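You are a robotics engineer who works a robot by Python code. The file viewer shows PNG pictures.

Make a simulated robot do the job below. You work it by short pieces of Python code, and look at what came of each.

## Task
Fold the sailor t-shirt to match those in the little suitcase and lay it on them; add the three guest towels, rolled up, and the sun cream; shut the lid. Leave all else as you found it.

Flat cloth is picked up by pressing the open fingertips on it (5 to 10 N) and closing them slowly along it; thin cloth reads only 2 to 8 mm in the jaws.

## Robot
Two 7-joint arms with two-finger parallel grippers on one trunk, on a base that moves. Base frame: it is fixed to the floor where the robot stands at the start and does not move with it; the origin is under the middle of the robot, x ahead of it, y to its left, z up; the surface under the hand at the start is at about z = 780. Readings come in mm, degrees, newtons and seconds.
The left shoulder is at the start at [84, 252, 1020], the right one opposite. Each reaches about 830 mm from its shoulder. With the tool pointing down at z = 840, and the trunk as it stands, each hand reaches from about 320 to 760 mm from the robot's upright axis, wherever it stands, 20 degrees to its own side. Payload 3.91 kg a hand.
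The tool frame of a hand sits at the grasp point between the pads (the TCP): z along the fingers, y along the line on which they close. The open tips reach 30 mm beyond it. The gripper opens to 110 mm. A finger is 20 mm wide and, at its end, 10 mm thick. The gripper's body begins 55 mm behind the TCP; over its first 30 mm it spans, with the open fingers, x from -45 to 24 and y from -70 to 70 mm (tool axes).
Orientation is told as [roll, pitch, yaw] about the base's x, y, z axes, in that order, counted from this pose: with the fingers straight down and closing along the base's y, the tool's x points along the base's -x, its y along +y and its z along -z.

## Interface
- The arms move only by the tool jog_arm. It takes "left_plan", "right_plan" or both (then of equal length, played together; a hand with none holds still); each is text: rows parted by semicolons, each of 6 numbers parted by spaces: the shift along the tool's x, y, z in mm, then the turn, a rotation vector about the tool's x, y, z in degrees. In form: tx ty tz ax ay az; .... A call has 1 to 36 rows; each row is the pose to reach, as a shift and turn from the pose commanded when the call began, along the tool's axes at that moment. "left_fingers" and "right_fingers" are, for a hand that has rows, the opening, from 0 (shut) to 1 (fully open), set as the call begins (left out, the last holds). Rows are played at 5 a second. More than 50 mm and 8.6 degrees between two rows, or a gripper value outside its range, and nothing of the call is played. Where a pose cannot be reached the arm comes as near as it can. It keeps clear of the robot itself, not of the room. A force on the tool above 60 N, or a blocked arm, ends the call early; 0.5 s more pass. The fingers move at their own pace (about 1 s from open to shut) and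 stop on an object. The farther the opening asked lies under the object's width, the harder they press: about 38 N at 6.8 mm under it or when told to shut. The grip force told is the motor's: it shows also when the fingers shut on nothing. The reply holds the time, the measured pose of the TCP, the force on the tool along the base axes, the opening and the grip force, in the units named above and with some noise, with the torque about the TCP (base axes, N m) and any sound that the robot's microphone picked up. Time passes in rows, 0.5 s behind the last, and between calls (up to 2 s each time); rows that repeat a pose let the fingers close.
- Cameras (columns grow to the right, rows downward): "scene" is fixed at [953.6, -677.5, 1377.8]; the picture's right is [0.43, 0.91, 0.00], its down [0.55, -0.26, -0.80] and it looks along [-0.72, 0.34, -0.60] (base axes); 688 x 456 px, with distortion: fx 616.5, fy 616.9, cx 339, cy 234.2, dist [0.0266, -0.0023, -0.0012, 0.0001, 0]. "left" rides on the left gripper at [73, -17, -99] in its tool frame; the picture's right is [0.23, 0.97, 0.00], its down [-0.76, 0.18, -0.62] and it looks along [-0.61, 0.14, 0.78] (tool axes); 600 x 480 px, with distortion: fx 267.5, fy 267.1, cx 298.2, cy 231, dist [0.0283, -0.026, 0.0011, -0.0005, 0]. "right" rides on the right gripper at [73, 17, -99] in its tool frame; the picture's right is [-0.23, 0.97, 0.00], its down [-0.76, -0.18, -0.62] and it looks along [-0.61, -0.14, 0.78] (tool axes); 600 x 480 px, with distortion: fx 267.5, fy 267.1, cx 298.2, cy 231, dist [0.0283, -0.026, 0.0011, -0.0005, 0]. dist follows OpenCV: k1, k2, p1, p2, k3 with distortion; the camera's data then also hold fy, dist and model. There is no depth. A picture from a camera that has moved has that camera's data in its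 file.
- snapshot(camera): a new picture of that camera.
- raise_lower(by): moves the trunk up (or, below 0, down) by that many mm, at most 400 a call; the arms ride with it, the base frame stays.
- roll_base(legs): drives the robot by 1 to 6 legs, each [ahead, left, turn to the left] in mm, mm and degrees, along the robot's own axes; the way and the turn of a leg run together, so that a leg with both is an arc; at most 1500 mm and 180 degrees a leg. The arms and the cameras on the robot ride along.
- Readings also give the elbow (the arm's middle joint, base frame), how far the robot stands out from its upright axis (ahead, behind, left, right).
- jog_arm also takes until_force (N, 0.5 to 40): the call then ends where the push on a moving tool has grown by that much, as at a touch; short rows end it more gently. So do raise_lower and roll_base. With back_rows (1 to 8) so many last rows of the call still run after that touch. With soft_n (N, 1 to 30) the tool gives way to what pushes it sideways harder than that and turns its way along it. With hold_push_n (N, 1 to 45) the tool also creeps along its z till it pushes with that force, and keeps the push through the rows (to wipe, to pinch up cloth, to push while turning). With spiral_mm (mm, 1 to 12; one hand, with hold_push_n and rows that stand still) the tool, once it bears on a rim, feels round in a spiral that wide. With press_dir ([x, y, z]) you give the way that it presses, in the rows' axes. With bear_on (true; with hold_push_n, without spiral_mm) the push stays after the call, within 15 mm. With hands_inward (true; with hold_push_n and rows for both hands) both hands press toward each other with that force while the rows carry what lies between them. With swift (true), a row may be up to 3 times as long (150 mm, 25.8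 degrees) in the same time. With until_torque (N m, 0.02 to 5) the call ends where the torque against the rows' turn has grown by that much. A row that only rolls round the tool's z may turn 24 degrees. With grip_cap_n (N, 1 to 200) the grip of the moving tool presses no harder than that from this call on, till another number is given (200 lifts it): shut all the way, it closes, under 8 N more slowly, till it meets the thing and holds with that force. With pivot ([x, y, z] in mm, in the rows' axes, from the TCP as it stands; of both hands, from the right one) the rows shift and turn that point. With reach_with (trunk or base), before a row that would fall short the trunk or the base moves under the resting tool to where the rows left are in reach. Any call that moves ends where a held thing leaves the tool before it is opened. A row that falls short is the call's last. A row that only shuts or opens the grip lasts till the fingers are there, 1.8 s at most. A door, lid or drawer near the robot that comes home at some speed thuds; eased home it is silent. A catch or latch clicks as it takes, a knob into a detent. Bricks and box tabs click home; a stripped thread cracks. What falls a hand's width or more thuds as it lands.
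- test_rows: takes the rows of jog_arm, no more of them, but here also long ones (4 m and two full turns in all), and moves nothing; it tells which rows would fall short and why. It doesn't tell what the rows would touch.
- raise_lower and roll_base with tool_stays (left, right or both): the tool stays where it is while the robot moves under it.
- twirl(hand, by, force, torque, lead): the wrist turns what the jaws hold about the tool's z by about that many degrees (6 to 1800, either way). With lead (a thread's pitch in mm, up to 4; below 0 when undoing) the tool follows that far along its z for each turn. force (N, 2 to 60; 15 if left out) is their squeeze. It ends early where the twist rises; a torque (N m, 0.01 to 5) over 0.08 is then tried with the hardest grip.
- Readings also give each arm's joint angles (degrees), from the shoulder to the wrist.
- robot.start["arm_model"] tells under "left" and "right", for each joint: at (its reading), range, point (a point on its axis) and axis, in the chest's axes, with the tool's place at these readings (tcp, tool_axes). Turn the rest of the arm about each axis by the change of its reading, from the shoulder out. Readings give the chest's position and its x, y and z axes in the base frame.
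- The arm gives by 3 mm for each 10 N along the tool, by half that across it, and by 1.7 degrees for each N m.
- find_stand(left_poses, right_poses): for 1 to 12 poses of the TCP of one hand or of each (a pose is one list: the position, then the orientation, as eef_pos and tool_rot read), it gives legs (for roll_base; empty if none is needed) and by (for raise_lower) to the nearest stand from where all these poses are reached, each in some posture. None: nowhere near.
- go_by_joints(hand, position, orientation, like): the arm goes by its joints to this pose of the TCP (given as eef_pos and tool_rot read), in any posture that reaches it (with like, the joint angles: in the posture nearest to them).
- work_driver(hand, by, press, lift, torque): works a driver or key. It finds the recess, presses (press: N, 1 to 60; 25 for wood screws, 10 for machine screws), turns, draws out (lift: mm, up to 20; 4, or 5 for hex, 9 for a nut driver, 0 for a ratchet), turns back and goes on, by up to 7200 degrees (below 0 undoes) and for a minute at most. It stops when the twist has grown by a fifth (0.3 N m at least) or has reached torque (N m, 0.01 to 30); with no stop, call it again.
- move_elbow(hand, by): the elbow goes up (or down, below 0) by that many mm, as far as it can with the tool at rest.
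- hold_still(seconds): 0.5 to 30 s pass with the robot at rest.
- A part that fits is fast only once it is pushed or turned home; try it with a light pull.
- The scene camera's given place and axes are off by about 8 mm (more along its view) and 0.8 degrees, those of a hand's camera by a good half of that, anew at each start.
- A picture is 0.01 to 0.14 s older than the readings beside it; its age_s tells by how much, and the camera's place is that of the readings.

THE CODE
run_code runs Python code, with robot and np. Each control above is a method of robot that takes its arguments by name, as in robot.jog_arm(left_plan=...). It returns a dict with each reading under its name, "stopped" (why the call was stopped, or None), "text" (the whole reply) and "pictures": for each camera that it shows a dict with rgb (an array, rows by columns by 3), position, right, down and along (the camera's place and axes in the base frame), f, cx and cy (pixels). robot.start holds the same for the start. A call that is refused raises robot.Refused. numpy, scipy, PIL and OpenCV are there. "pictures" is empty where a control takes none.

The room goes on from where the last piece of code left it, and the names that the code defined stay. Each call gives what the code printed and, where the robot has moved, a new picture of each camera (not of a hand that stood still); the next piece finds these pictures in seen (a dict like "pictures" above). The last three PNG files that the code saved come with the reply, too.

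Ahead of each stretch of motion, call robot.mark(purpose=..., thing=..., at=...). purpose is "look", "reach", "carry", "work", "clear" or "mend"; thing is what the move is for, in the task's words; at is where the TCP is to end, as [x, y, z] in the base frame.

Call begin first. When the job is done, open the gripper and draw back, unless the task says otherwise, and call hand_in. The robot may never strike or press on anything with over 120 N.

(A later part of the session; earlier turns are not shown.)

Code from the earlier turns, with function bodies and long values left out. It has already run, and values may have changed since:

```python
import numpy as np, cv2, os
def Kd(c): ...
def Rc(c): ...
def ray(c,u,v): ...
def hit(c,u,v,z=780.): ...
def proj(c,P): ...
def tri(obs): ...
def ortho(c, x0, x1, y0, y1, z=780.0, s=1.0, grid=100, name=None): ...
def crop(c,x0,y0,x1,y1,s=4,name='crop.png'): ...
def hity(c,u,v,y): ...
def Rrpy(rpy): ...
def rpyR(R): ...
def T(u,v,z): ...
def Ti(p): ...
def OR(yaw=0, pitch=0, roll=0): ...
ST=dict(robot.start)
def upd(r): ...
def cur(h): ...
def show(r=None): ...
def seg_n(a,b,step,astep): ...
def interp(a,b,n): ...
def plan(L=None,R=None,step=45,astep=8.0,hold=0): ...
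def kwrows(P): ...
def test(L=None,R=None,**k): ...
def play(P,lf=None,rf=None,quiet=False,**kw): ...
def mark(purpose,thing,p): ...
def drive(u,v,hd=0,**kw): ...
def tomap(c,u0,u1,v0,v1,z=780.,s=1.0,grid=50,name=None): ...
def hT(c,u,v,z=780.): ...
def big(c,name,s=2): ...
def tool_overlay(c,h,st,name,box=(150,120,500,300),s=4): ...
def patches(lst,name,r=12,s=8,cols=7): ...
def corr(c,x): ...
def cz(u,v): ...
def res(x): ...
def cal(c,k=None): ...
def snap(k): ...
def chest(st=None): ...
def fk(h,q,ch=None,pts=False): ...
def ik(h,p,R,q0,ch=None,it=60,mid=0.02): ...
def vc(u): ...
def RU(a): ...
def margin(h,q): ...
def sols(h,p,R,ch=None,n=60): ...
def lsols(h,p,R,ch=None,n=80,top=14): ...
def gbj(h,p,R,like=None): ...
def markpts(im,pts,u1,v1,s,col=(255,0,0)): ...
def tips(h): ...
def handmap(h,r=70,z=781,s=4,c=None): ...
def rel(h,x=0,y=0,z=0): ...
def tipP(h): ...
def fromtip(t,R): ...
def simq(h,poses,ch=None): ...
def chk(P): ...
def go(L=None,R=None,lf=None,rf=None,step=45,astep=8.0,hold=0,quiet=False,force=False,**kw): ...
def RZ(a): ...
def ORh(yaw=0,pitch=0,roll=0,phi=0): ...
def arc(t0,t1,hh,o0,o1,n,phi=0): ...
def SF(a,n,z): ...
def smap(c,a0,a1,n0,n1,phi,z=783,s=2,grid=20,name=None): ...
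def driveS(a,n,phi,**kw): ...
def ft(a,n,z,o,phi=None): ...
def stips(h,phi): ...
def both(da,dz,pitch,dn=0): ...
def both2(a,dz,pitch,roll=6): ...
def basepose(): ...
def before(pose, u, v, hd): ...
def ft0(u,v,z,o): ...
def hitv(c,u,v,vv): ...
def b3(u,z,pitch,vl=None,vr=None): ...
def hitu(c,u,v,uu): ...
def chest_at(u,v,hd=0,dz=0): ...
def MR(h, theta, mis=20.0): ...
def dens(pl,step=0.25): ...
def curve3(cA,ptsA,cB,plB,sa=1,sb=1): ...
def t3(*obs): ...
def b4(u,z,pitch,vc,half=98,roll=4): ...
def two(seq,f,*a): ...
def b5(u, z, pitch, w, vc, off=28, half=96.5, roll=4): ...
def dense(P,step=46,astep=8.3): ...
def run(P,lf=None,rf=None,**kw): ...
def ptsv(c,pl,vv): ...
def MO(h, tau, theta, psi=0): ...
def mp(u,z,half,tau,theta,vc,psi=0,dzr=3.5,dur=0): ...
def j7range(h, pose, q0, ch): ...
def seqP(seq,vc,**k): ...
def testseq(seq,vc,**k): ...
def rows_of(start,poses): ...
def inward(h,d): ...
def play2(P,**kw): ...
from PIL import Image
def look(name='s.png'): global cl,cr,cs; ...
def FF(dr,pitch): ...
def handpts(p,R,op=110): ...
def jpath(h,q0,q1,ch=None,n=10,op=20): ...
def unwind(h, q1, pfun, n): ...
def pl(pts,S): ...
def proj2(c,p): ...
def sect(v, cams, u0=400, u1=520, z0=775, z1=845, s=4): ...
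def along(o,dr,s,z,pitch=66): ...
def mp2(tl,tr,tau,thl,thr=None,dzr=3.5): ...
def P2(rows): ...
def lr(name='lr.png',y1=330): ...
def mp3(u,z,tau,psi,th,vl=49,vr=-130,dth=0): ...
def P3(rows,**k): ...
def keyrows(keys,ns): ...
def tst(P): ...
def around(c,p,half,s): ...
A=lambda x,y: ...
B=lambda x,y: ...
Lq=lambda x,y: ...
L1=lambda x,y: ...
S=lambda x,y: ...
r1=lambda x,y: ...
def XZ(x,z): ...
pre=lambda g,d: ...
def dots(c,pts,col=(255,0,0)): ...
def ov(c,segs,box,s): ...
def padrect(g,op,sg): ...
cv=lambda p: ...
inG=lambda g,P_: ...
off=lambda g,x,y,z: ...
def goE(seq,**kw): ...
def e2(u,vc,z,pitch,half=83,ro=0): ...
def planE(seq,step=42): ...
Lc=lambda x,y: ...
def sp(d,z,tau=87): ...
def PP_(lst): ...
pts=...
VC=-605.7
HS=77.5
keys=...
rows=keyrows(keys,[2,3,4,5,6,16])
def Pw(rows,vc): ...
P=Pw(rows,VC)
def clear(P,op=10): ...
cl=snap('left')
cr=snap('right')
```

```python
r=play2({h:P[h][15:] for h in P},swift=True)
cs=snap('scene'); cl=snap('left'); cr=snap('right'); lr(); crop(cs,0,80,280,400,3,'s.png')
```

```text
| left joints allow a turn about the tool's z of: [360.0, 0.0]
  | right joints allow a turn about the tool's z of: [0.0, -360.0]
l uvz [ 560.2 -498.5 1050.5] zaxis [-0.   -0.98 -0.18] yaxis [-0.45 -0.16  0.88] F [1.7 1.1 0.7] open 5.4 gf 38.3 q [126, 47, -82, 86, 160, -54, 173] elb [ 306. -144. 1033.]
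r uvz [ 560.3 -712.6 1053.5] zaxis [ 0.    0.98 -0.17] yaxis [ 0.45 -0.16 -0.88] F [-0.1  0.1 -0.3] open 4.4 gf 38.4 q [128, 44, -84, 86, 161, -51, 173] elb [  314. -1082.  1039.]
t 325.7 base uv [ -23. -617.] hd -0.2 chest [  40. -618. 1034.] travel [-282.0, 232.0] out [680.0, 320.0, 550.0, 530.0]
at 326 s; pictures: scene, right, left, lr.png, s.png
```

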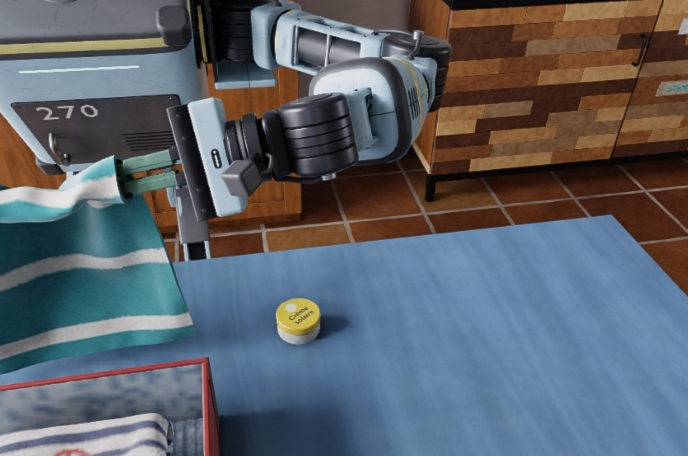

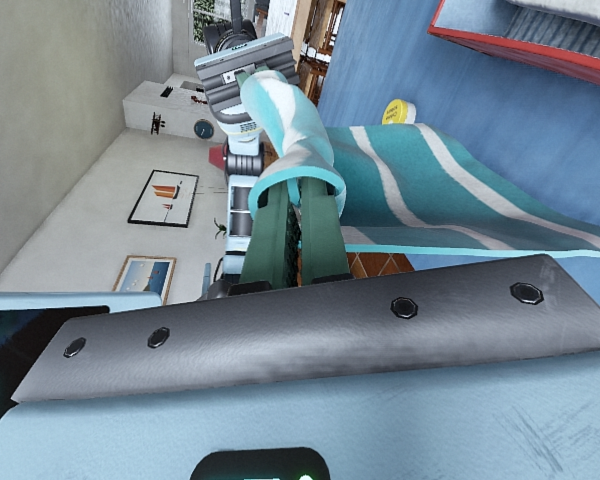

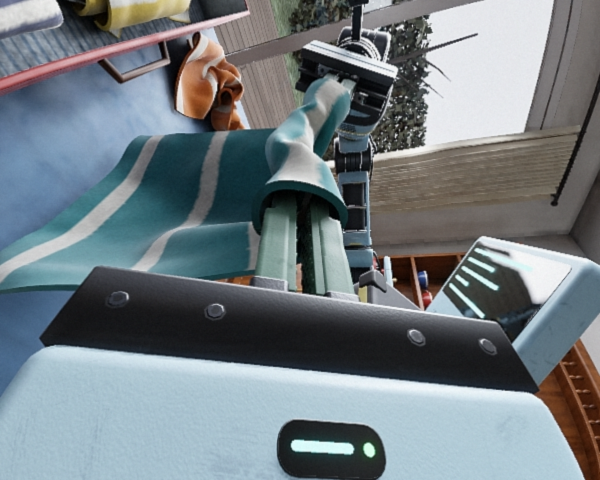

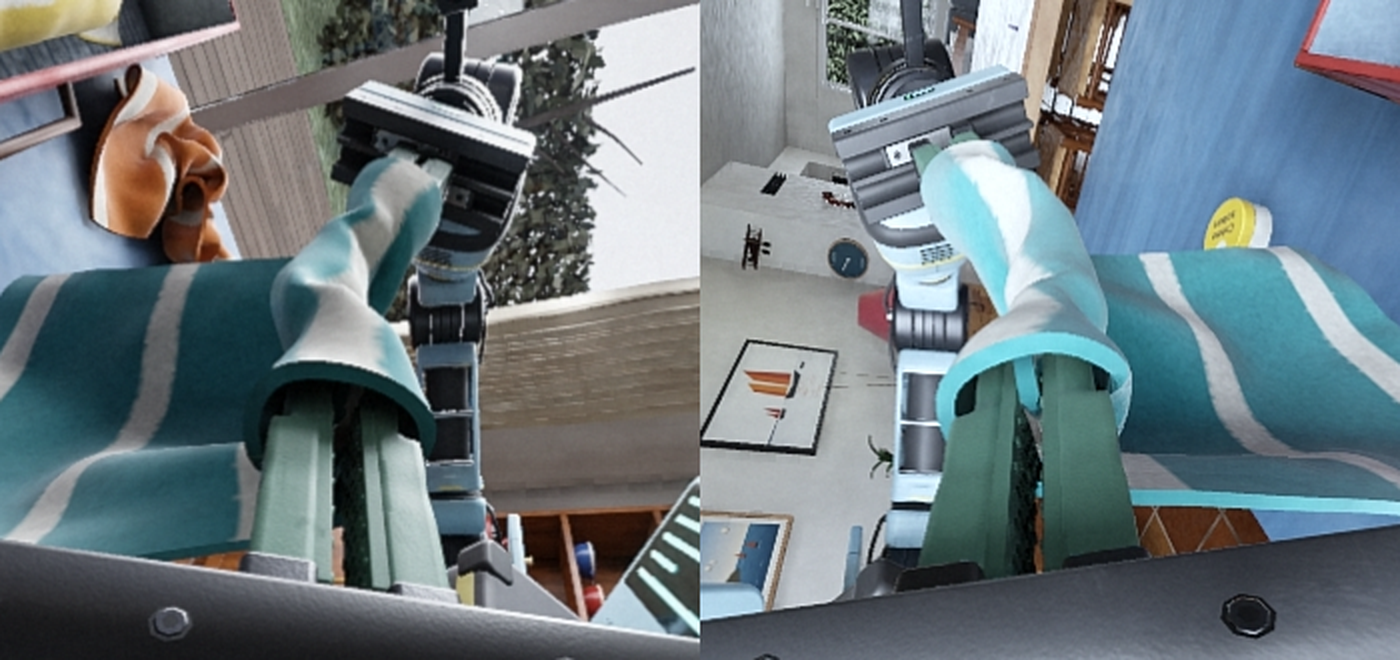

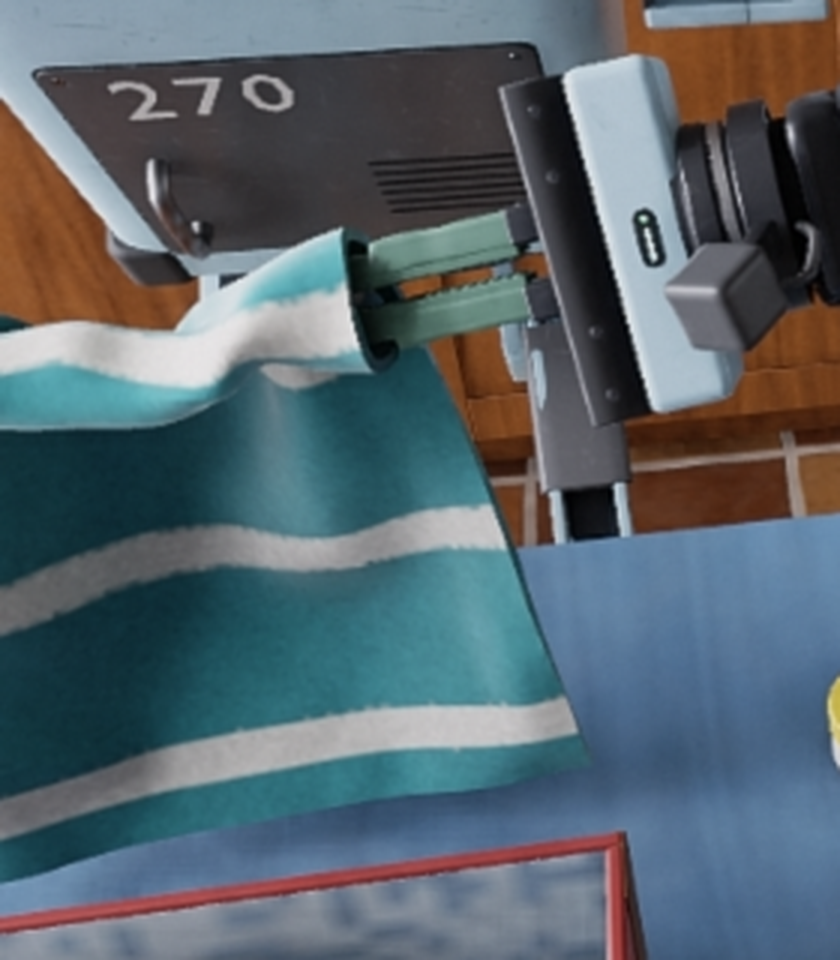

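```python
rows=[(u,z,HS,tau,th,0) for u,z,tau,th in [(595,1035,10,-153),(620,1018,11,-153),(606,990,13,-153),(572,960,16,-154),(538,926,20,-155),(506,892,24,-156),(478,858,29,-157),(458,828,33,-158),(446,810,36,-158),(440,802,37,-158)]]
P=Pw(rows,VC); print(tst(P)); clear(P)
mark('work','teal guest towel',T(440,VC,820))
r=play2(P)
cs=snap('scene'); cl=snap('left'); cr=snap('right'); lr(); crop(cs,0,180,280,400,4,'s.png')
```

```text
every row is in reach
left low [968, 953, 928, 904, 878, 851, 827, 806, 794, 788] over case [999, 983, 958, 1000, '-', '-', '-', '-', '-', '-']
right low [972, 956, 932, 907, 881, 855, 831, 809, 797, 791] over case [1002, 987, 962, 1003, '-', '-', '-', '-', '-', '-']
  | left joints allow a turn about the tool's z of: [360.0, -10.0]
  | right joints allow a turn about the tool's z of: [10.0, -360.0]
l uvz [ 440.4 -502.9  819.6] zaxis [ 0.  -0.8 -0.6] yaxis [-0.38 -0.56  0.74] F [0.9 0.7 0.4] open 5.4 gf 38.3 q [141, 51, -127, 115, 149, -26, 173] elb [ 282. -124. 1071.]
r uvz [ 441.2 -708.8  823.4] zaxis [-0.   0.8 -0.6] yaxis [ 0.38 -0.56 -0.74] F [-0.   0.4  0.1] open 4.1 gf 37.7 q [142, 46, -128, 115, 152, -23, 173] elb [  298. -1093.  1081.]
t 329.8 base uv [ -23. -617.] hd -0.2 chest [  40. -618. 1035.] travel [-282.0, 232.0] out [560.0, 320.0, 570.0, 550.0]
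at 330 s; pictures: scene, right, left, lr.png, s.png
```

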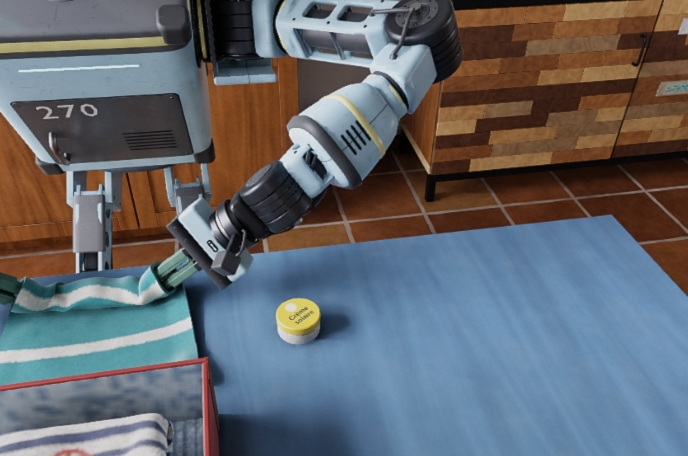

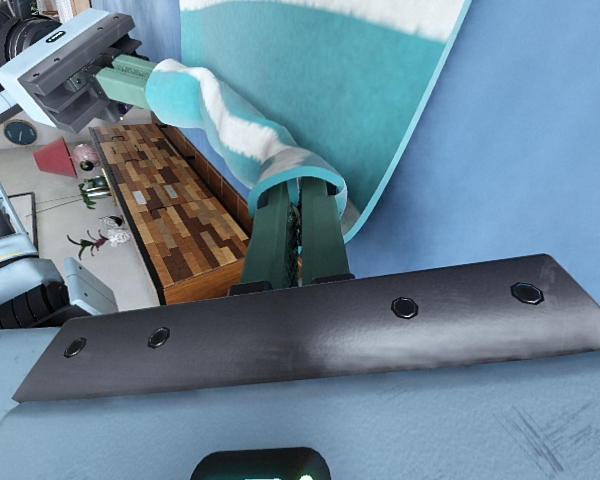

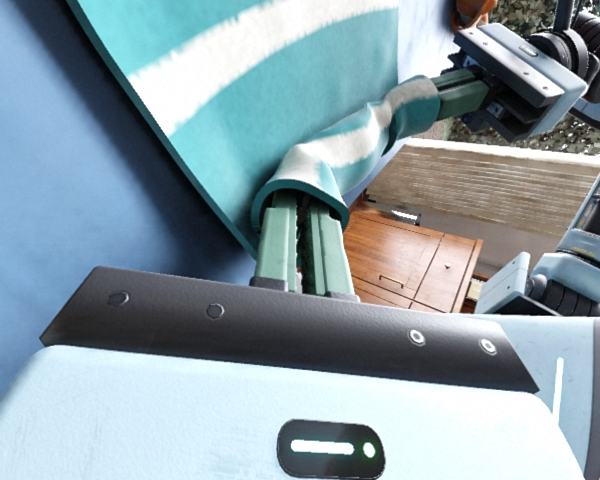

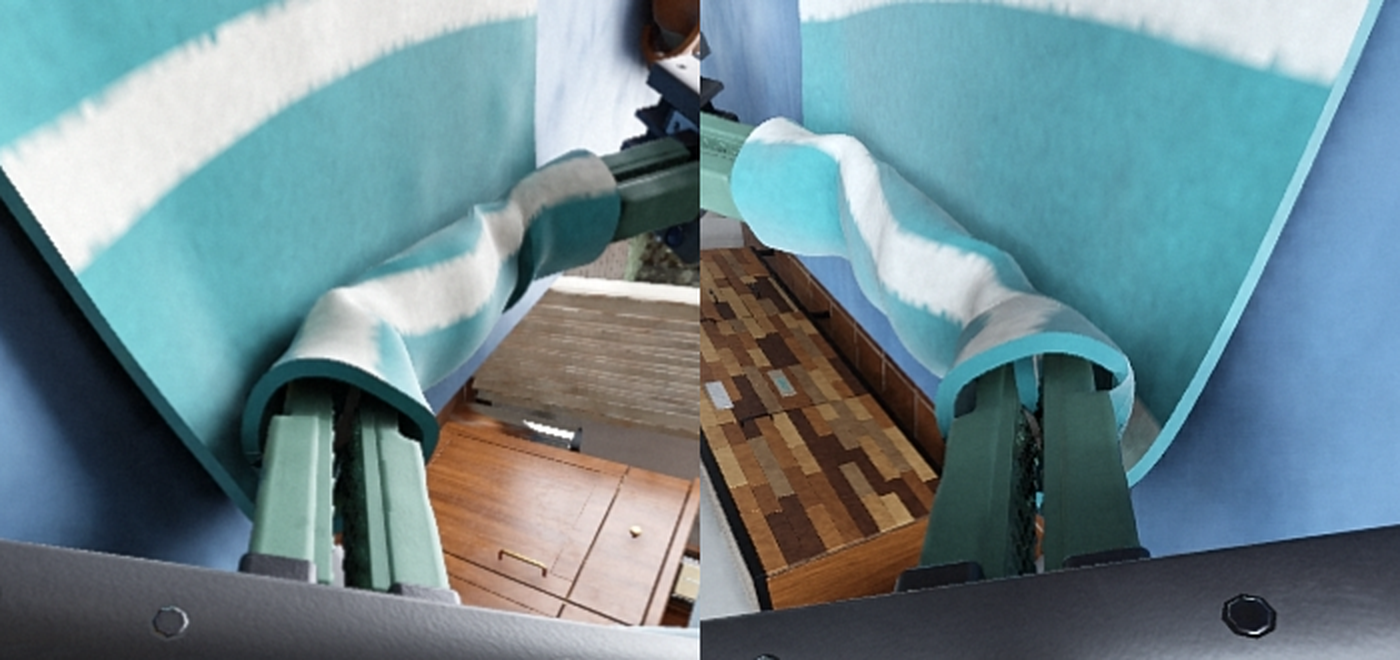

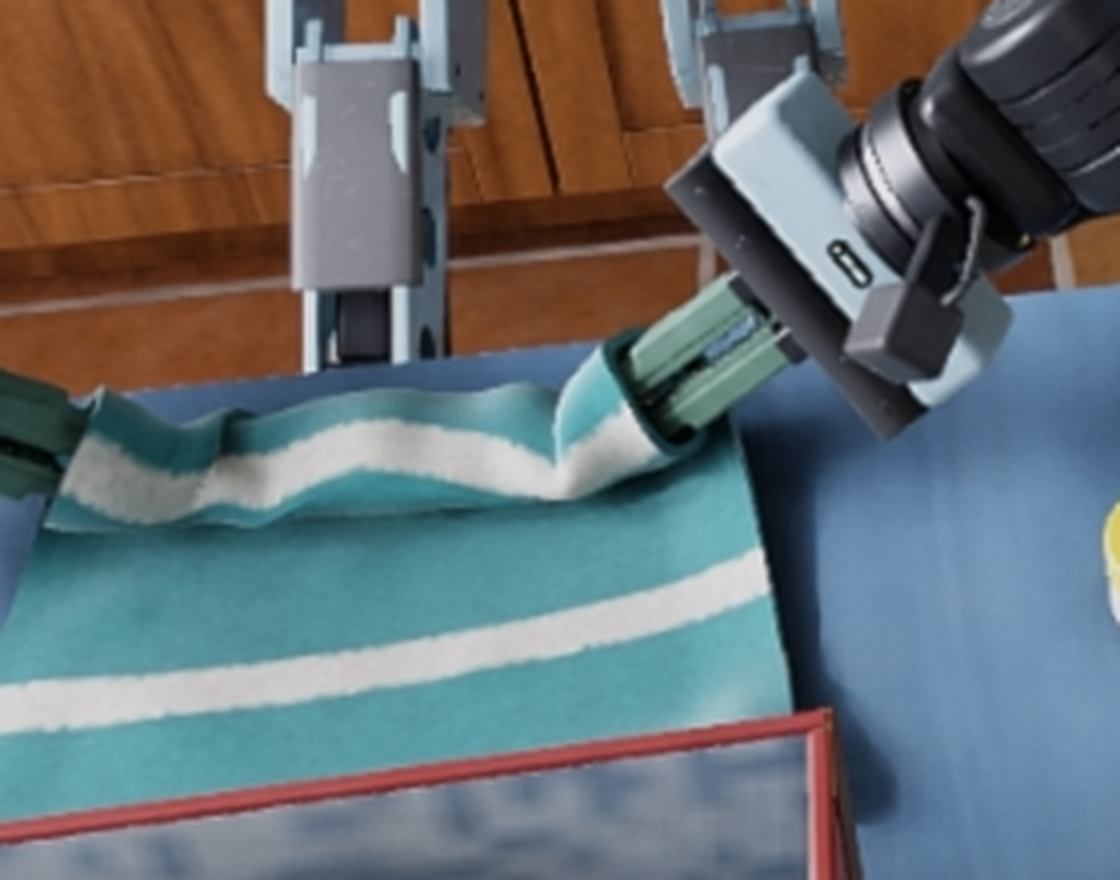

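```python
def slipout(h,dist=75,wide=0.19,narrow=0.11,up=12):
    p,R=cur(h); s=1 if h=='left' else -1
    d2=T(0,s*np.cos(np.radians(32)),np.sin(np.radians(32)))
    mark('clear',TOWEL,p+d2*dist)
    play2({h:[(p+d2*1,R)]},quiet=True,**{h[0]+'f':wide},grip_cap_n=200)
    return play2({h:[(p+d2*d+T(0,0,e),R) for d,e in ((4,0),(14,0),(30,0),(52,up*0.4),(dist,up))]},**{h[0]+'f':narrow})
TOWEL='teal guest towel'
r=slipout('right',70)
cs=snap('scene'); cl=snap('left'); cr=snap('right'); lr()
b=fromtip((440,-757,841),MO('right',26,278))
qb,e=ik('right',*b,np.array([125,45,-100,105,-35,40,-90.])); print(qb.round(),e)
jpath('right',ST['right_joint angles'],qb,op=85,n=14)
```

```text
| right joints allow a turn about the tool's z of: [10.0, -360.0]
  | right joints allow a turn about the tool's z of: [0.0, -360.0]
l uvz [ 440.4 -503.   819.9] zaxis [ 0.  -0.8 -0.6] yaxis [-0.38 -0.55  0.74] F [0.7 0.7 0.5] open 5.4 gf 37.8 q [141, 51, -127, 115, 149, -26, 173] elb [ 282. -124. 1071.]
r uvz [ 440.5 -768.2  872.8] zaxis [-0.   0.8 -0.6] yaxis [ 0.38 -0.55 -0.74] F [-0.3  0.  -0.2] open 10.9 gf 0.1 q [151, 56, -130, 116, 152, -35, 174] elb [  247. -1133.  1097.]
t 331.9 base uv [ -23. -617.] hd -0.2 chest [  40. -618. 1035.] travel [-282.0, 232.0] out [570.0, 320.0, 570.0, 590.0]
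[ 122.   65. -103.  113.  -32.   41.  -88.] 0.0058210911422980965
0.0 [ 440. -768.  873.] low [ 451. -775.  813.] elb [  247. -1134.  1097.]
0.1 [ 466. -777.  861.] low [ 504. -784.  814.] elb [  247. -1136.  1090.]
0.1 [ 491. -785.  858.] low [ 447. -753.  828.] elb [  247. -1137.  1083.]
0.2 [ 514. -790.  861.] low [ 484. -773.  811.] elb [  246. -1139.  1076.]
0.3 [ 533. -792.  871.] low [ 527. -790.  810.] elb [  245. -1141.  1069.]
0.4 [ 546. -791.  885.] low [ 551. -790.  824.] elb [  244. -1143.  1063.]
0.4 [ 552. -787.  900.] low [ 584. -795.  848.] elb [  242. -1145.  1056.]
0.5 [ 551. -782.  914.] low [ 463. -864.  854.] elb [  240. -1147.  1050.]
0.6 [ 542. -775.  925.] low [ 503. -883.  856.] elb [  238. -1149.  1044.]
0.6 [ 529. -769.  930.] low [ 507. -879.  871.] elb [  236. -1151.  1038.]
0.7 [ 511. -764.  929.] low [ 493. -825.  862.] elb [  234. -1153.  1032.]
0.8 [ 491. -762.  920.] low [ 449. -818.  850.] elb [  231. -1154.  1026.]
0.9 [ 471. -764.  904.] low [ 475. -836.  836.] elb [  228. -1156.  1021.]
0.9 [ 454. -771.  881.] low [ 500. -847.  837.] elb [  225. -1158.  1016.]
1.0 [ 440. -784.  854.] low [ 389. -765.  826.] elb [  221. -1160.  1011.]
at 332 s; pictures: scene, right, lr.png
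```

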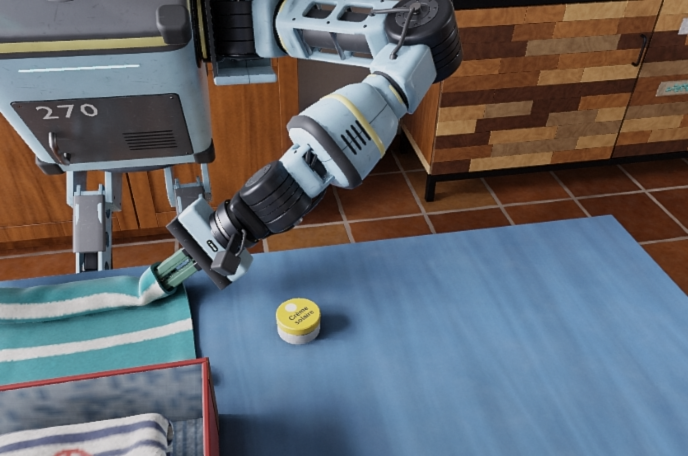

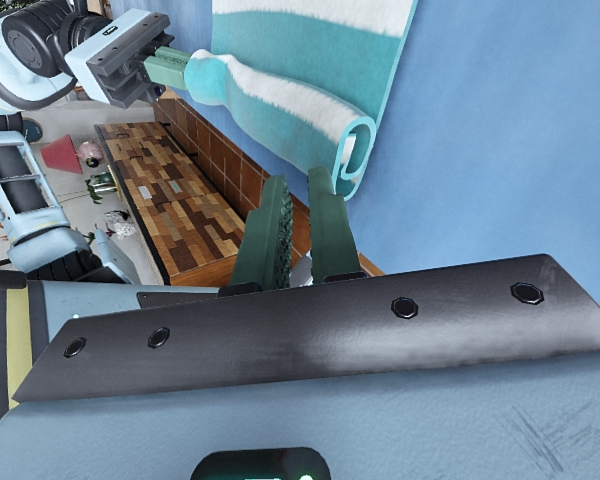

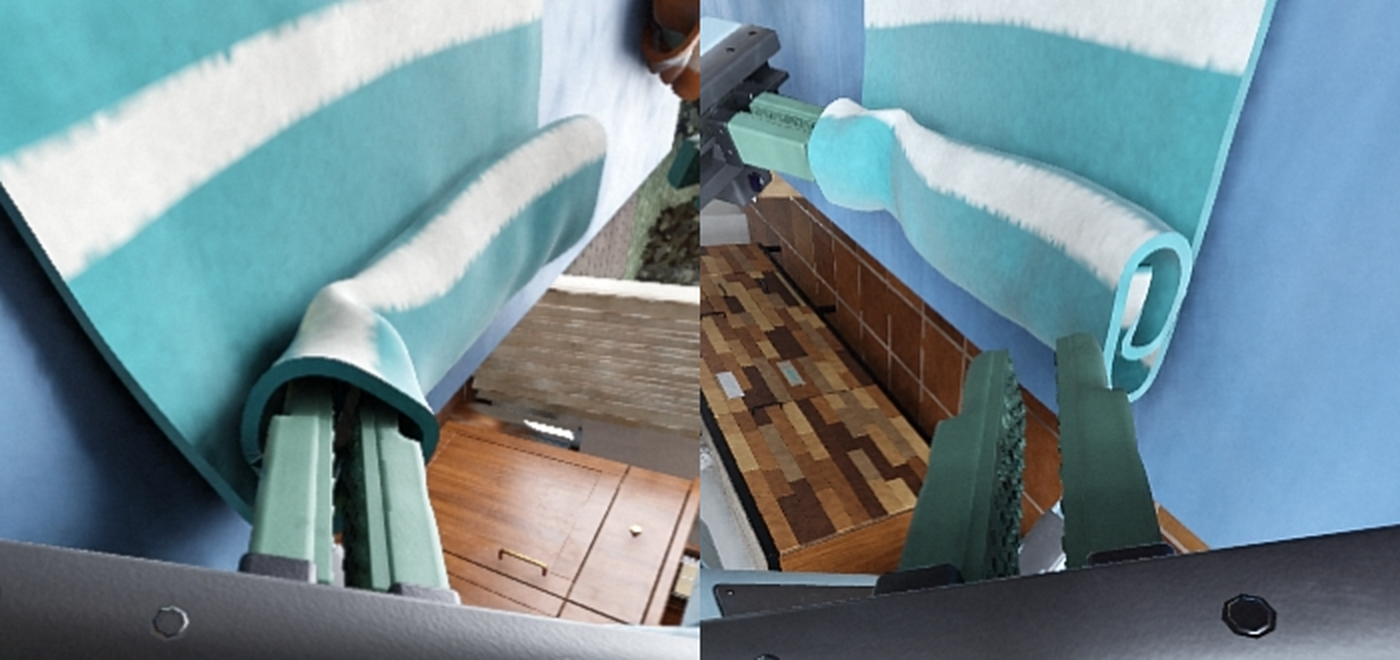

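```python
mark('reach',TOWEL,fromtip((436,-700,798.5),MO('right',24,276))[0])
cr_a=cr
gbj('right',*b,qb)
cs=snap('scene'); cl=snap('left'); cr=snap('right')
tomap(cr,370,650,-790,-470,795,3,20,'m.png')
ims=[sect(v,[cr_a,cl,cr],385,505) for v in (-735,-720,-700,-660,-620,-580)]
Image.fromarray(np.vstack([np.hstack(ims[:3]),np.hstack(ims[3:])])).save('sect.png')
```

```text
l uvz [ 440.4 -503.1  819.9] zaxis [ 0.  -0.8 -0.6] yaxis [-0.38 -0.55  0.74] F [0.8 1.  0.3] open 5.4 gf 37.7 q [142, 51, -128, 116, 149, -26, 173] elb [ 283. -124. 1071.]
r uvz [ 440.  -783.3  854.2] zaxis [-0.    0.9  -0.44] yaxis [0.99 0.06 0.13] F [ 0.2 -0.  -0.1] open 10.9 gf 0.0 q [120, 65, -99, 113, -34, 41, -85] elb [  220. -1160.  1003.]
t 338.3 base uv [ -23. -617.] hd -0.2 chest [  40. -618. 1033.] travel [-282.0, 232.0] out [560.0, 320.0, 570.0, 610.0]
at 338 s; pictures: scene, right, m.png, sect.png
```

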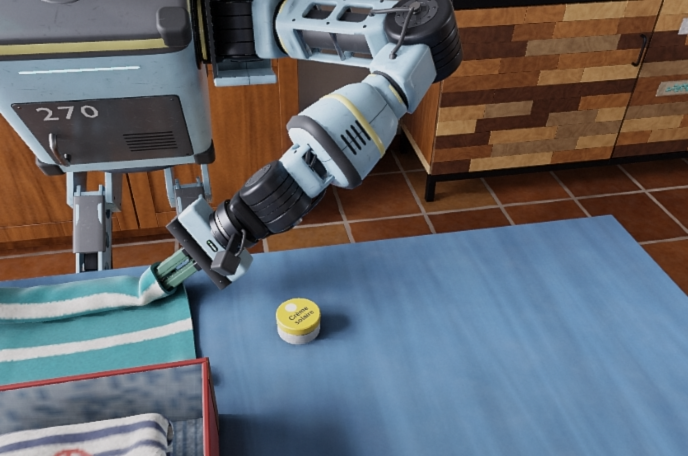

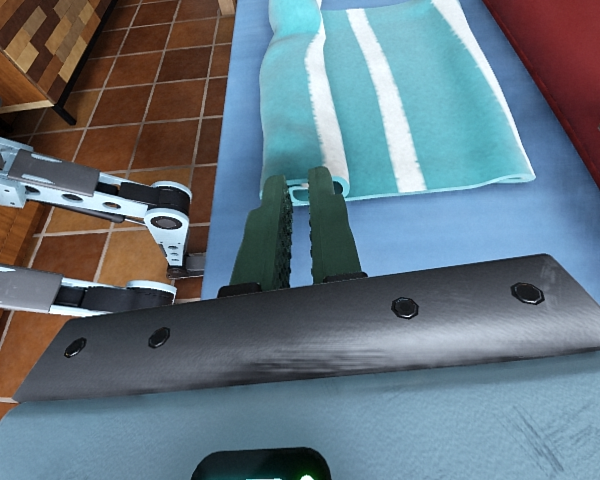

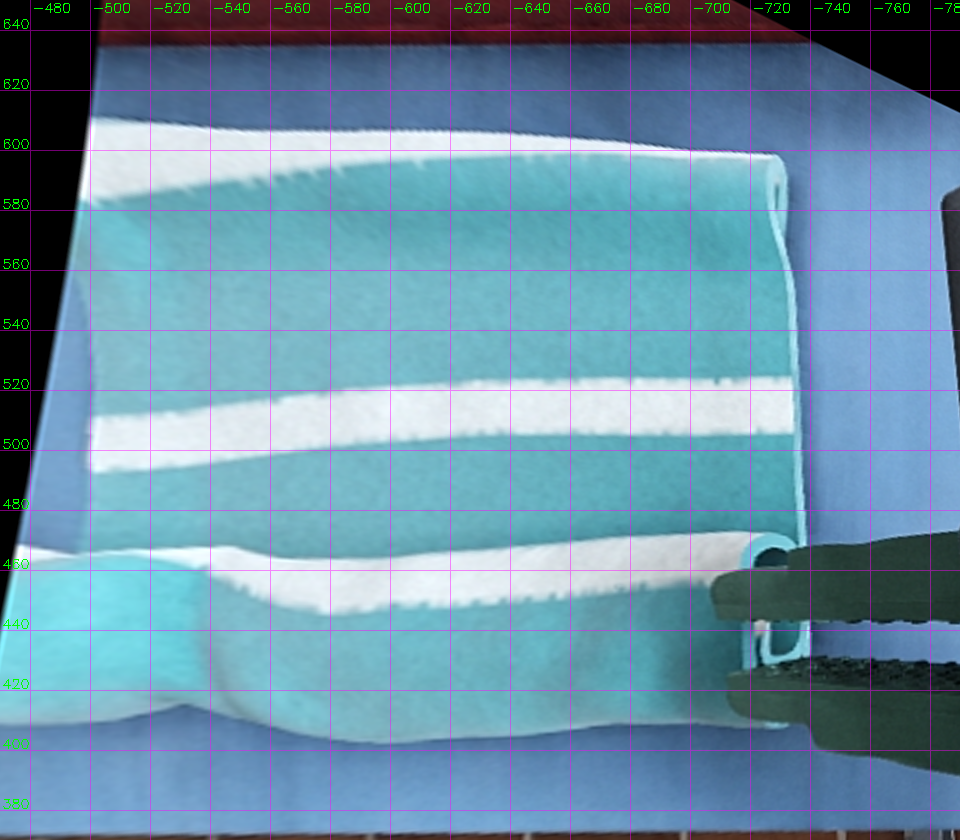

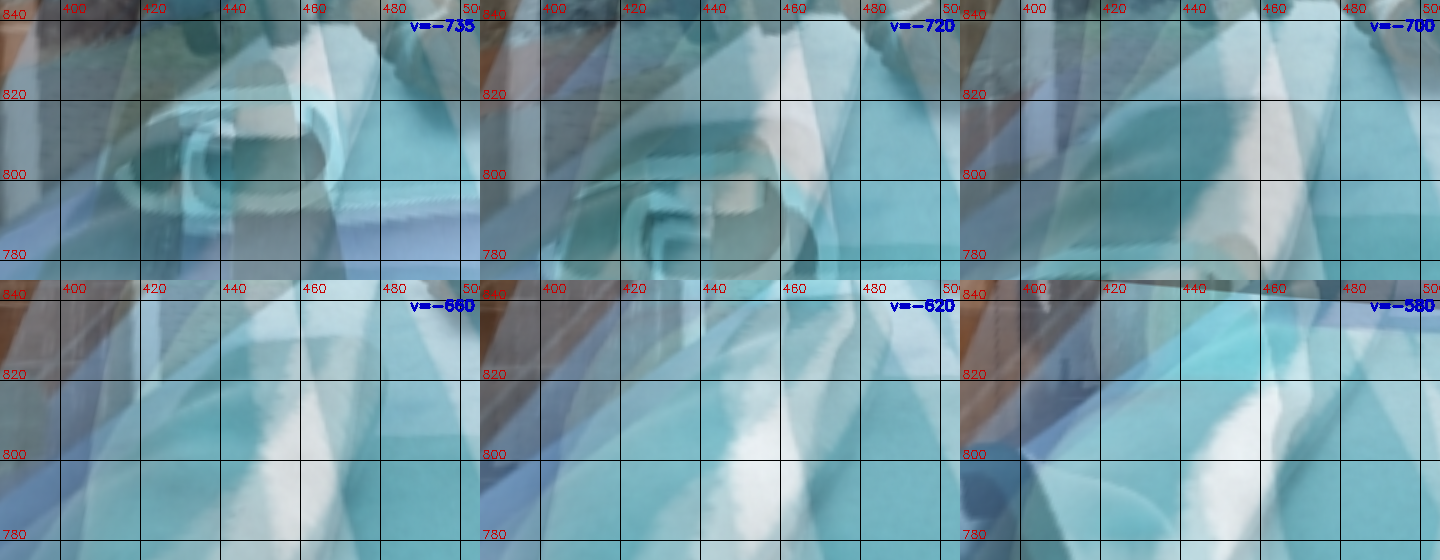

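```python
W=[fromtip((439,v,z+3.5),MO('right',tau,th)) for v,z,tau,th in [(-752,833,26,278),(-744,825,25,277),(-734,816,24,276),(-720,806,24,276),(-706,798,24,276),(-698,795,24,276)]]
r=play2({'right':W},rf=0.75,quiet=True)
r=play2({'right':[W[-1],W[-1],fromtip((439,-698,800.5),W[-1][1]),fromtip((439,-698,803),W[-1][1]),fromtip((439,-698,804),W[-1][1])]},rf=0,grip_cap_n=200)
cs=snap('scene'); cl=snap('left'); cr=snap('right'); lr()
```

```text
| right joints allow a turn about the tool's z of: [310.0, -100.0]
  | right joints allow a turn about the tool's z of: [310.0, -100.0]
l uvz [ 440.4 -503.2  820. ] zaxis [ 0.  -0.8 -0.6] yaxis [-0.38 -0.55  0.74] F [0.7 0.5 0.4] open 5.4 gf 37.7 q [141, 51, -128, 115, 149, -26, 173] elb [ 283. -124. 1071.]
r uvz [ 440.  -724.9  817. ] zaxis [ 0.    0.91 -0.41] yaxis [0.99 0.04 0.1 ] F [-0.3  0.2  0.3] open 9.2 gf 37.9 q [115, 57, -101, 113, -34, 31, -86] elb [  259. -1132.   983.]
t 341.9 base uv [ -23. -617.] hd -0.2 chest [  40. -618. 1034.] travel [-282.0, 232.0] out [560.0, 320.0, 570.0, 580.0]
at 342 s; pictures: scene, right, lr.png
```

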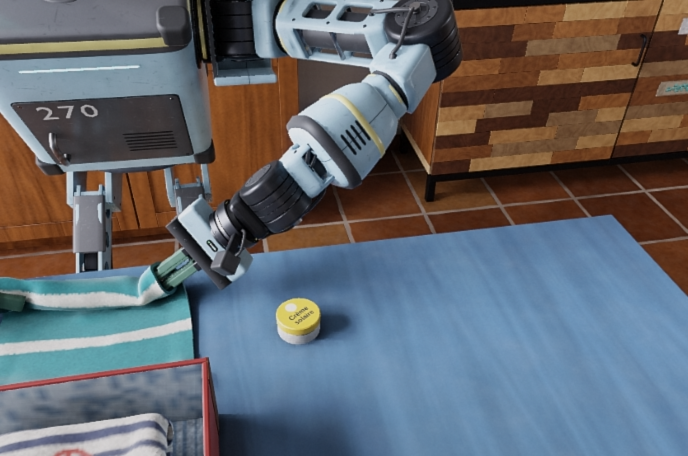

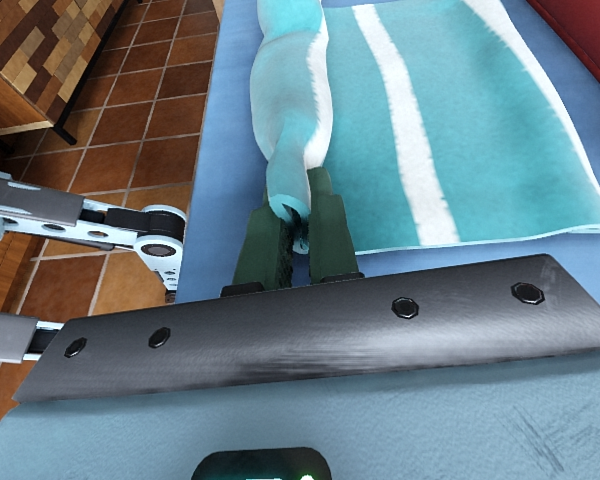

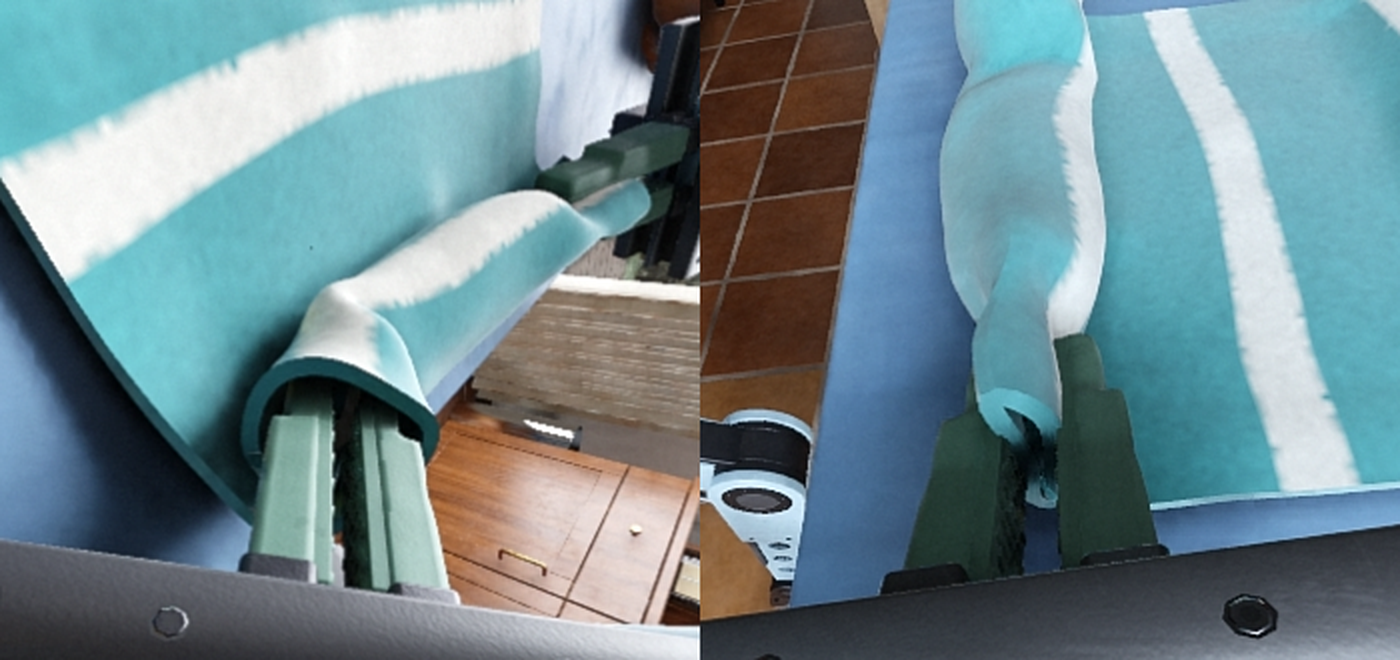

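```python
r=slipout('left',70,up=16)
cl_a=snap('left')
a=fromtip((436,-455,840),MO('left',26,278))
qa,e=ik('left',*a,np.array([120,65,-99,113,-34,41,-85.])); print(qa.round(),e)
jpath('left',ST['left_joint angles'],qa,op=12,n=14)
```

```text
| left joints allow a turn about the tool's z of: [360.0, -10.0]
  | left joints allow a turn about the tool's z of: [360.0, -10.0]
l uvz [ 440.4 -443.9  873.2] zaxis [ 0.  -0.8 -0.6] yaxis [-0.38 -0.56  0.74] F [0.8 1.1 0.4] open 12.6 gf 0.1 q [151, 60, -130, 116, 150, -39, 173] elb [ 232.  -89. 1088.]
r uvz [ 440.  -724.9  817. ] zaxis [ 0.    0.91 -0.41] yaxis [0.99 0.04 0.1 ] F [-0.2  0.3  0.4] open 9.2 gf 38.1 q [115, 57, -101, 113, -34, 31, -86] elb [  259. -1132.   983.]
t 344.3 base uv [ -23. -617.] hd -0.2 chest [  40. -618. 1034.] travel [-282.0, 232.0] out [560.0, 320.0, 610.0, 580.0]
[119.  69. -99. 113. -33.  45. -88.] 0.0018912533312195068
0.0 [ 440. -444.  873.] low [ 437. -457.  840.] elb [ 231.  -89. 1089.]
0.1 [ 468. -434.  861.] low [ 478. -444.  828.] elb [ 231.  -87. 1081.]
0.1 [ 495. -426.  857.] low [ 487. -446.  829.] elb [ 231.  -85. 1074.]
0.2 [ 520. -419.  861.] low [ 522. -434.  829.] elb [ 230.  -84. 1067.]
0.3 [ 540. -416.  872.] low [ 505. -332.  833.] elb [ 229.  -82. 1060.]
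0.4 [ 554. -416.  887.] low [ 497. -358.  844.] elb [ 228.  -80. 1054.]
0.4 [ 560. -420.  904.] low [ 537. -342.  859.] elb [ 226.  -79. 1047.]
0.5 [ 558. -426.  920.] low [ 469. -349.  855.] elb [ 224.  -77. 1041.]
0.6 [ 549. -433.  931.] low [ 507. -329.  859.] elb [ 222.  -75. 1035.]
0.6 [ 534. -441.  937.] low [ 510. -334.  874.] elb [ 219.  -74. 1029.]
0.7 [ 514. -447.  935.] low [ 497. -389.  866.] elb [ 217.  -72. 1023.]
0.8 [ 492. -450.  925.] low [ 451. -396.  852.] elb [ 214.  -71. 1018.]
0.9 [ 471. -449.  907.] low [ 475. -378.  838.] elb [ 210.  -69. 1013.]
0.9 [ 451. -442.  883.] low [ 498. -366.  837.] elb [ 207.  -68. 1008.]
1.0 [ 436. -428.  853.] low [ 373. -355.  828.] elb [ 203.  -66. 1004.]
at 344 s; pictures: scene, left
```

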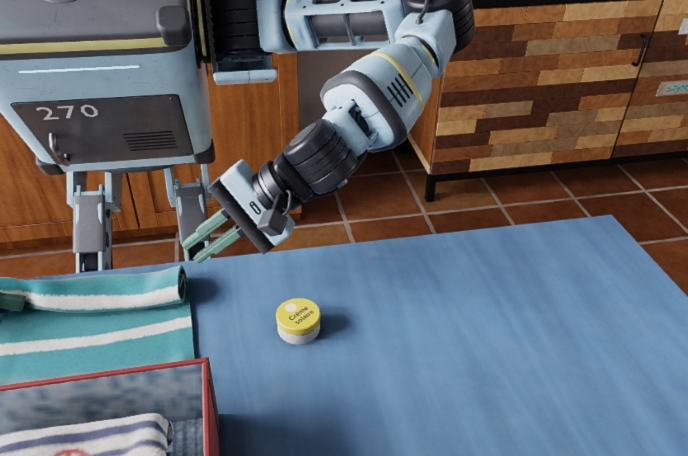

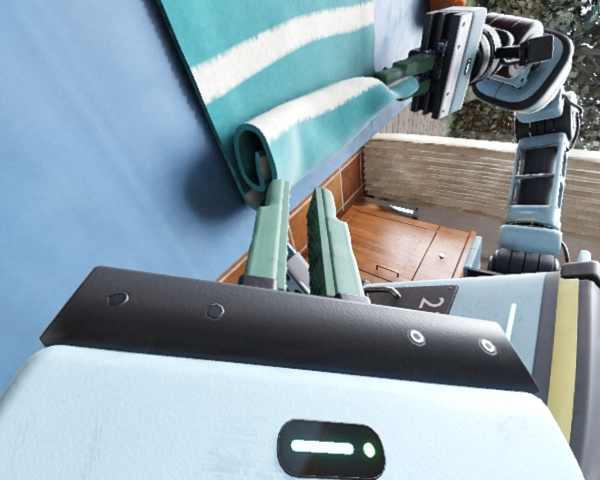

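```python
p,R=cur('left')
mark('reach',TOWEL,fromtip((436,-516,795),MO('left',24,276))[0])
play2({'left':[(p+T(-4,0,14),R),(p+T(-8,0,26),R)]},quiet=True)
a=fromtip((434,-458,846),MO('left',26,278))
gbj('left',*a,qa)
cs=snap('scene'); cl=snap('left'); cr=snap('right')
tomap(cl,370,650,-740,-420,795,3,20,'m.png')
ims=[sect(v,[cl_a,cl,cs],385,505) for v in (-480,-490,-500,-520,-550,-600)]
Image.fromarray(np.vstack([np.hstack(ims[:3]),np.hstack(ims[3:])])).save('sect.png')
```

```text
| left joints allow a turn about the tool's z of: [360.0, 0.0]
l uvz [ 433.8 -430.7  859.1] zaxis [ 0.   -0.9  -0.43] yaxis [-0.99  0.06 -0.13] F [1.2 1.  0.6] open 12.6 gf 0.0 q [115, 70, -93, 114, -35, 45, -85] elb [200. -65. 997.]
r uvz [ 439.8 -724.9  817.1] zaxis [-0.    0.91 -0.41] yaxis [0.99 0.04 0.1 ] F [0.1 0.5 0.2] open 9.2 gf 38.0 q [115, 57, -101, 113, -34, 31, -86] elb [  259. -1133.   983.]
t 351.4 base uv [ -23. -617.] hd -0.2 chest [  40. -618. 1033.] travel [-282.0, 232.0] out [520.0, 320.0, 620.0, 580.0]
at 351 s; pictures: scene, left, m.png, sect.png
```

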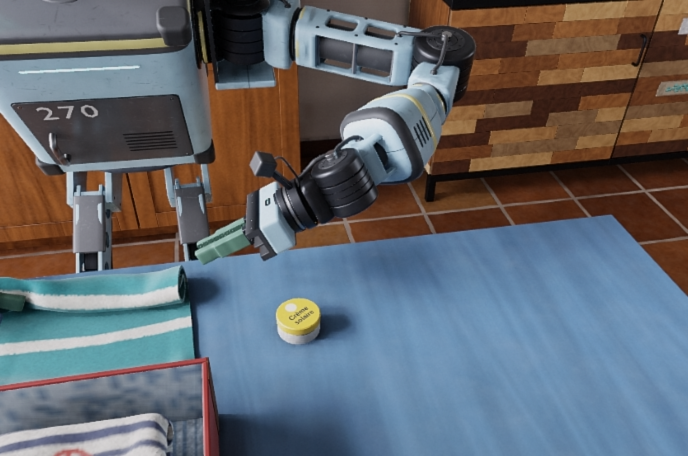

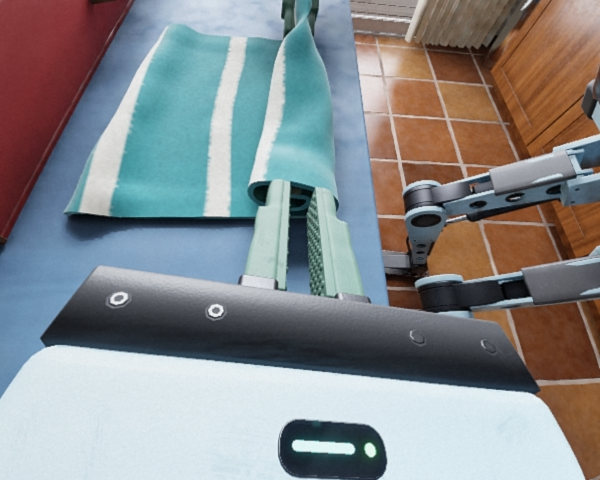

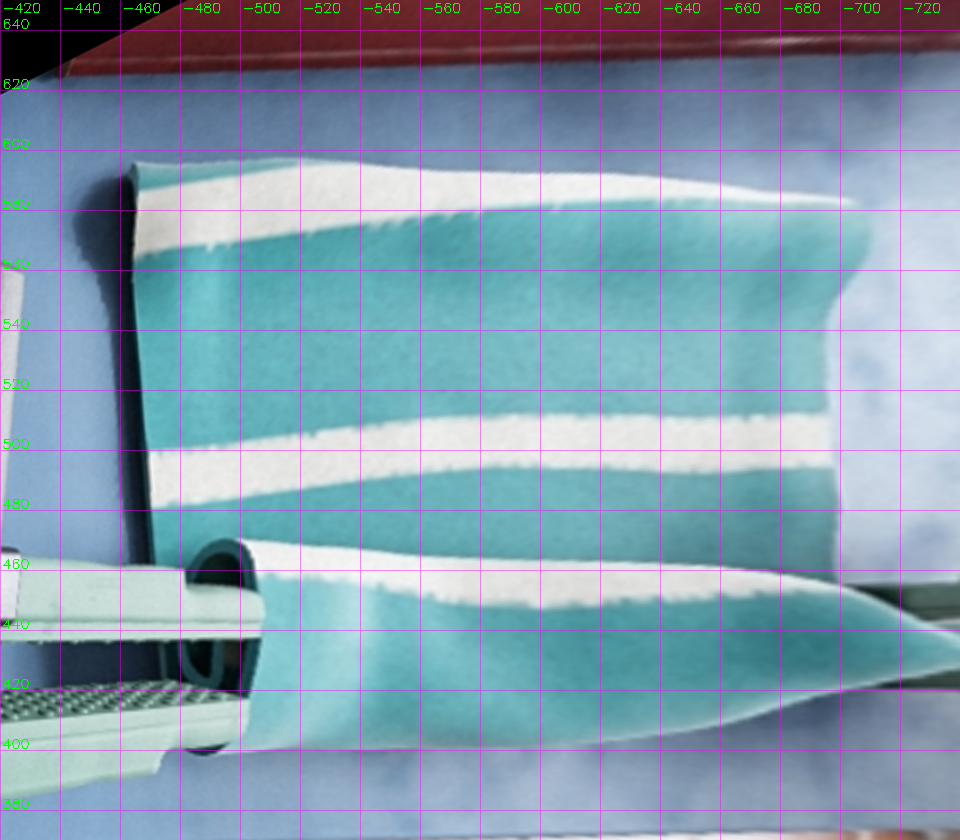

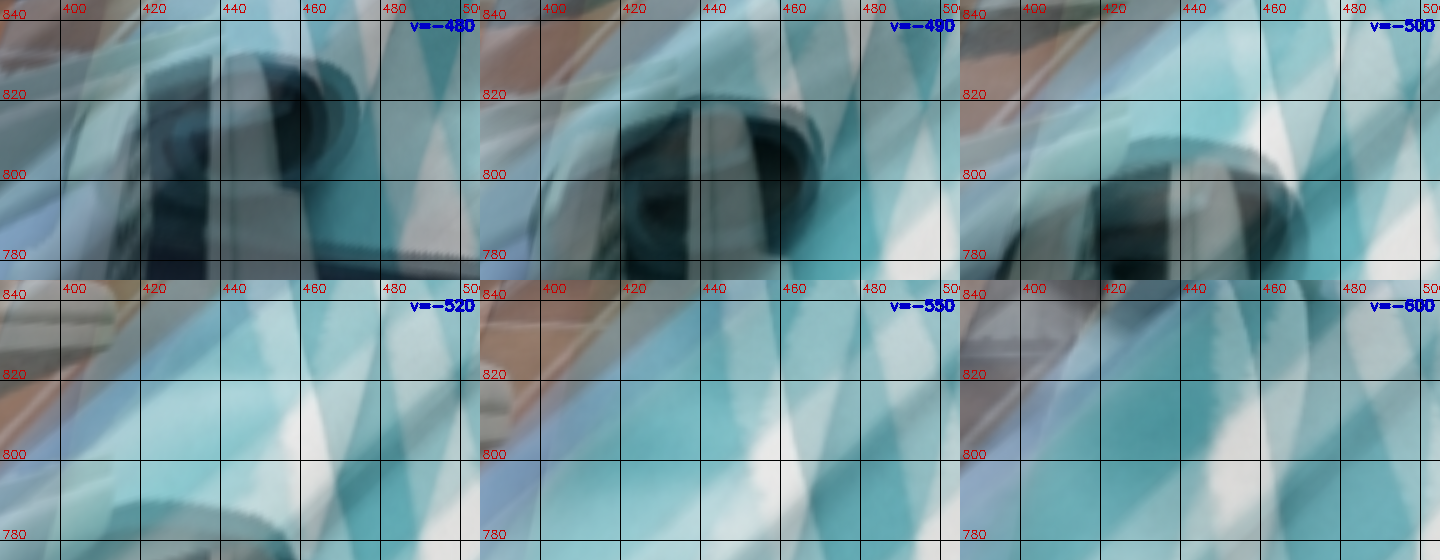

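```python
W=[fromtip((434,v,z),MO('left',tau,th)) for v,z,tau,th in [(-463,840,26,278),(-472,832,25,277),(-483,822,24,276),(-497,810,24,276),(-511,800,24,276),(-519,795,24,276)]]
r=play2({'left':W},lf=0.82,quiet=True)
r=play2({'left':[W[-1],W[-1],fromtip((434,-519,797),W[-1][1]),fromtip((434,-519,799.5),W[-1][1]),fromtip((434,-519,800.5),W[-1][1])]},lf=0,grip_cap_n=200)
cs=snap('scene'); cl=snap('left'); cr=snap('right'); lr()
VL,VR=-519,-698
k0=(437,800.5,24,0,276)
def stage2(uw=470,zw=925,loop=((5,25,0),(5,36,-10),(14,40,-20),(14,25,-30),(14,0,-40))):
    keys=[k0,(440,830,24,0,266),(452,895,14,0,235),(uw+15,zw+15,8,0,170),(uw+15,zw+15,10,0,28)]+[(uw,zw,t,p,th) for t,p,th in loop]+[(uw,zw,20,0,-152)]
    return keys
keys=stage2()
rows=keyrows(keys,[2,3,4,7,3,1,1,2,2,8])
P=P3(rows,vl=VL,vr=VR); print(len(rows),tst(P)); clear(P)
```

```text
| left joints allow a turn about the tool's z of: [100.0, -310.0]
  | left joints allow a turn about the tool's z of: [100.0, -310.0]
l uvz [ 433.7 -490.8  812.8] zaxis [-0.   -0.92 -0.4 ] yaxis [-0.99  0.04 -0.1 ] F [0.6 0.7 2. ] open 8.8 gf 31.6 q [108, 61, -94, 113, -37, 35, -85] elb [239. -91. 967.]
r uvz [ 439.8 -725.   817. ] zaxis [-0.    0.91 -0.41] yaxis [0.99 0.04 0.1 ] F [-0.1  0.5  0.2] open 9.2 gf 37.9 q [115, 57, -101, 113, -34, 31, -86] elb [  259. -1133.   983.]
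t 354.8 base uv [ -23. -617.] hd -0.2 chest [  40. -618. 1033.] travel [-282.0, 232.0] out [520.0, 320.0, 600.0, 580.0]
33 left hand would fall short: row 29 (row 29: the arm would meet the robot's body; short by 0.0 mm and 242.0 degrees; another posture of the arm reaches the last pose; with reach_with the robot looks for a place from which the rows are in reach) | right hand would fall short: row 29 (row 29: the arm would meet the robot's body; short by 0.0 mm and 244.0 degrees; another posture of the arm reaches the last pose; with reac
left low [806, 819, 825, 832, 841, 844, 853, 869, 879, 880, 885, 876, 872, 878, 888, 883, 874, 867, 863, 856, 867, 866, 865, 865, 865, 872, 882, 897, 900, 888, 879, 875, 876] over case ['-', '-', '-', '-', '-', '-', '-', '-', '-', '-', '-', '-', '-', '-', '-', '-', '-', '-', '-', '-', '-', '-', '-', '-', '-', '-', '-', '-', '-', '-', '-', '-', '-']
right low [809, 823, 828, 835, 844, 847, 857, 873, 883, 884, 888, 879, 875, 882, 892, 886, 878, 871, 866, 859, 870, 869, 868, 868, 869, 875, 886, 900, 904, 891, 883, 879, 880] over case ['-', '-', '-', '-', '-', '-', '-', '-', '-', '-', '-', '-', '-', '-', '-', '-', '-', '-', '-', '-', '-', '-', '-', '-', '-', '-', '-', '-', '-', '-', '-', '-', '-']
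at 355 s; pictures: scene, left, lr.png
```

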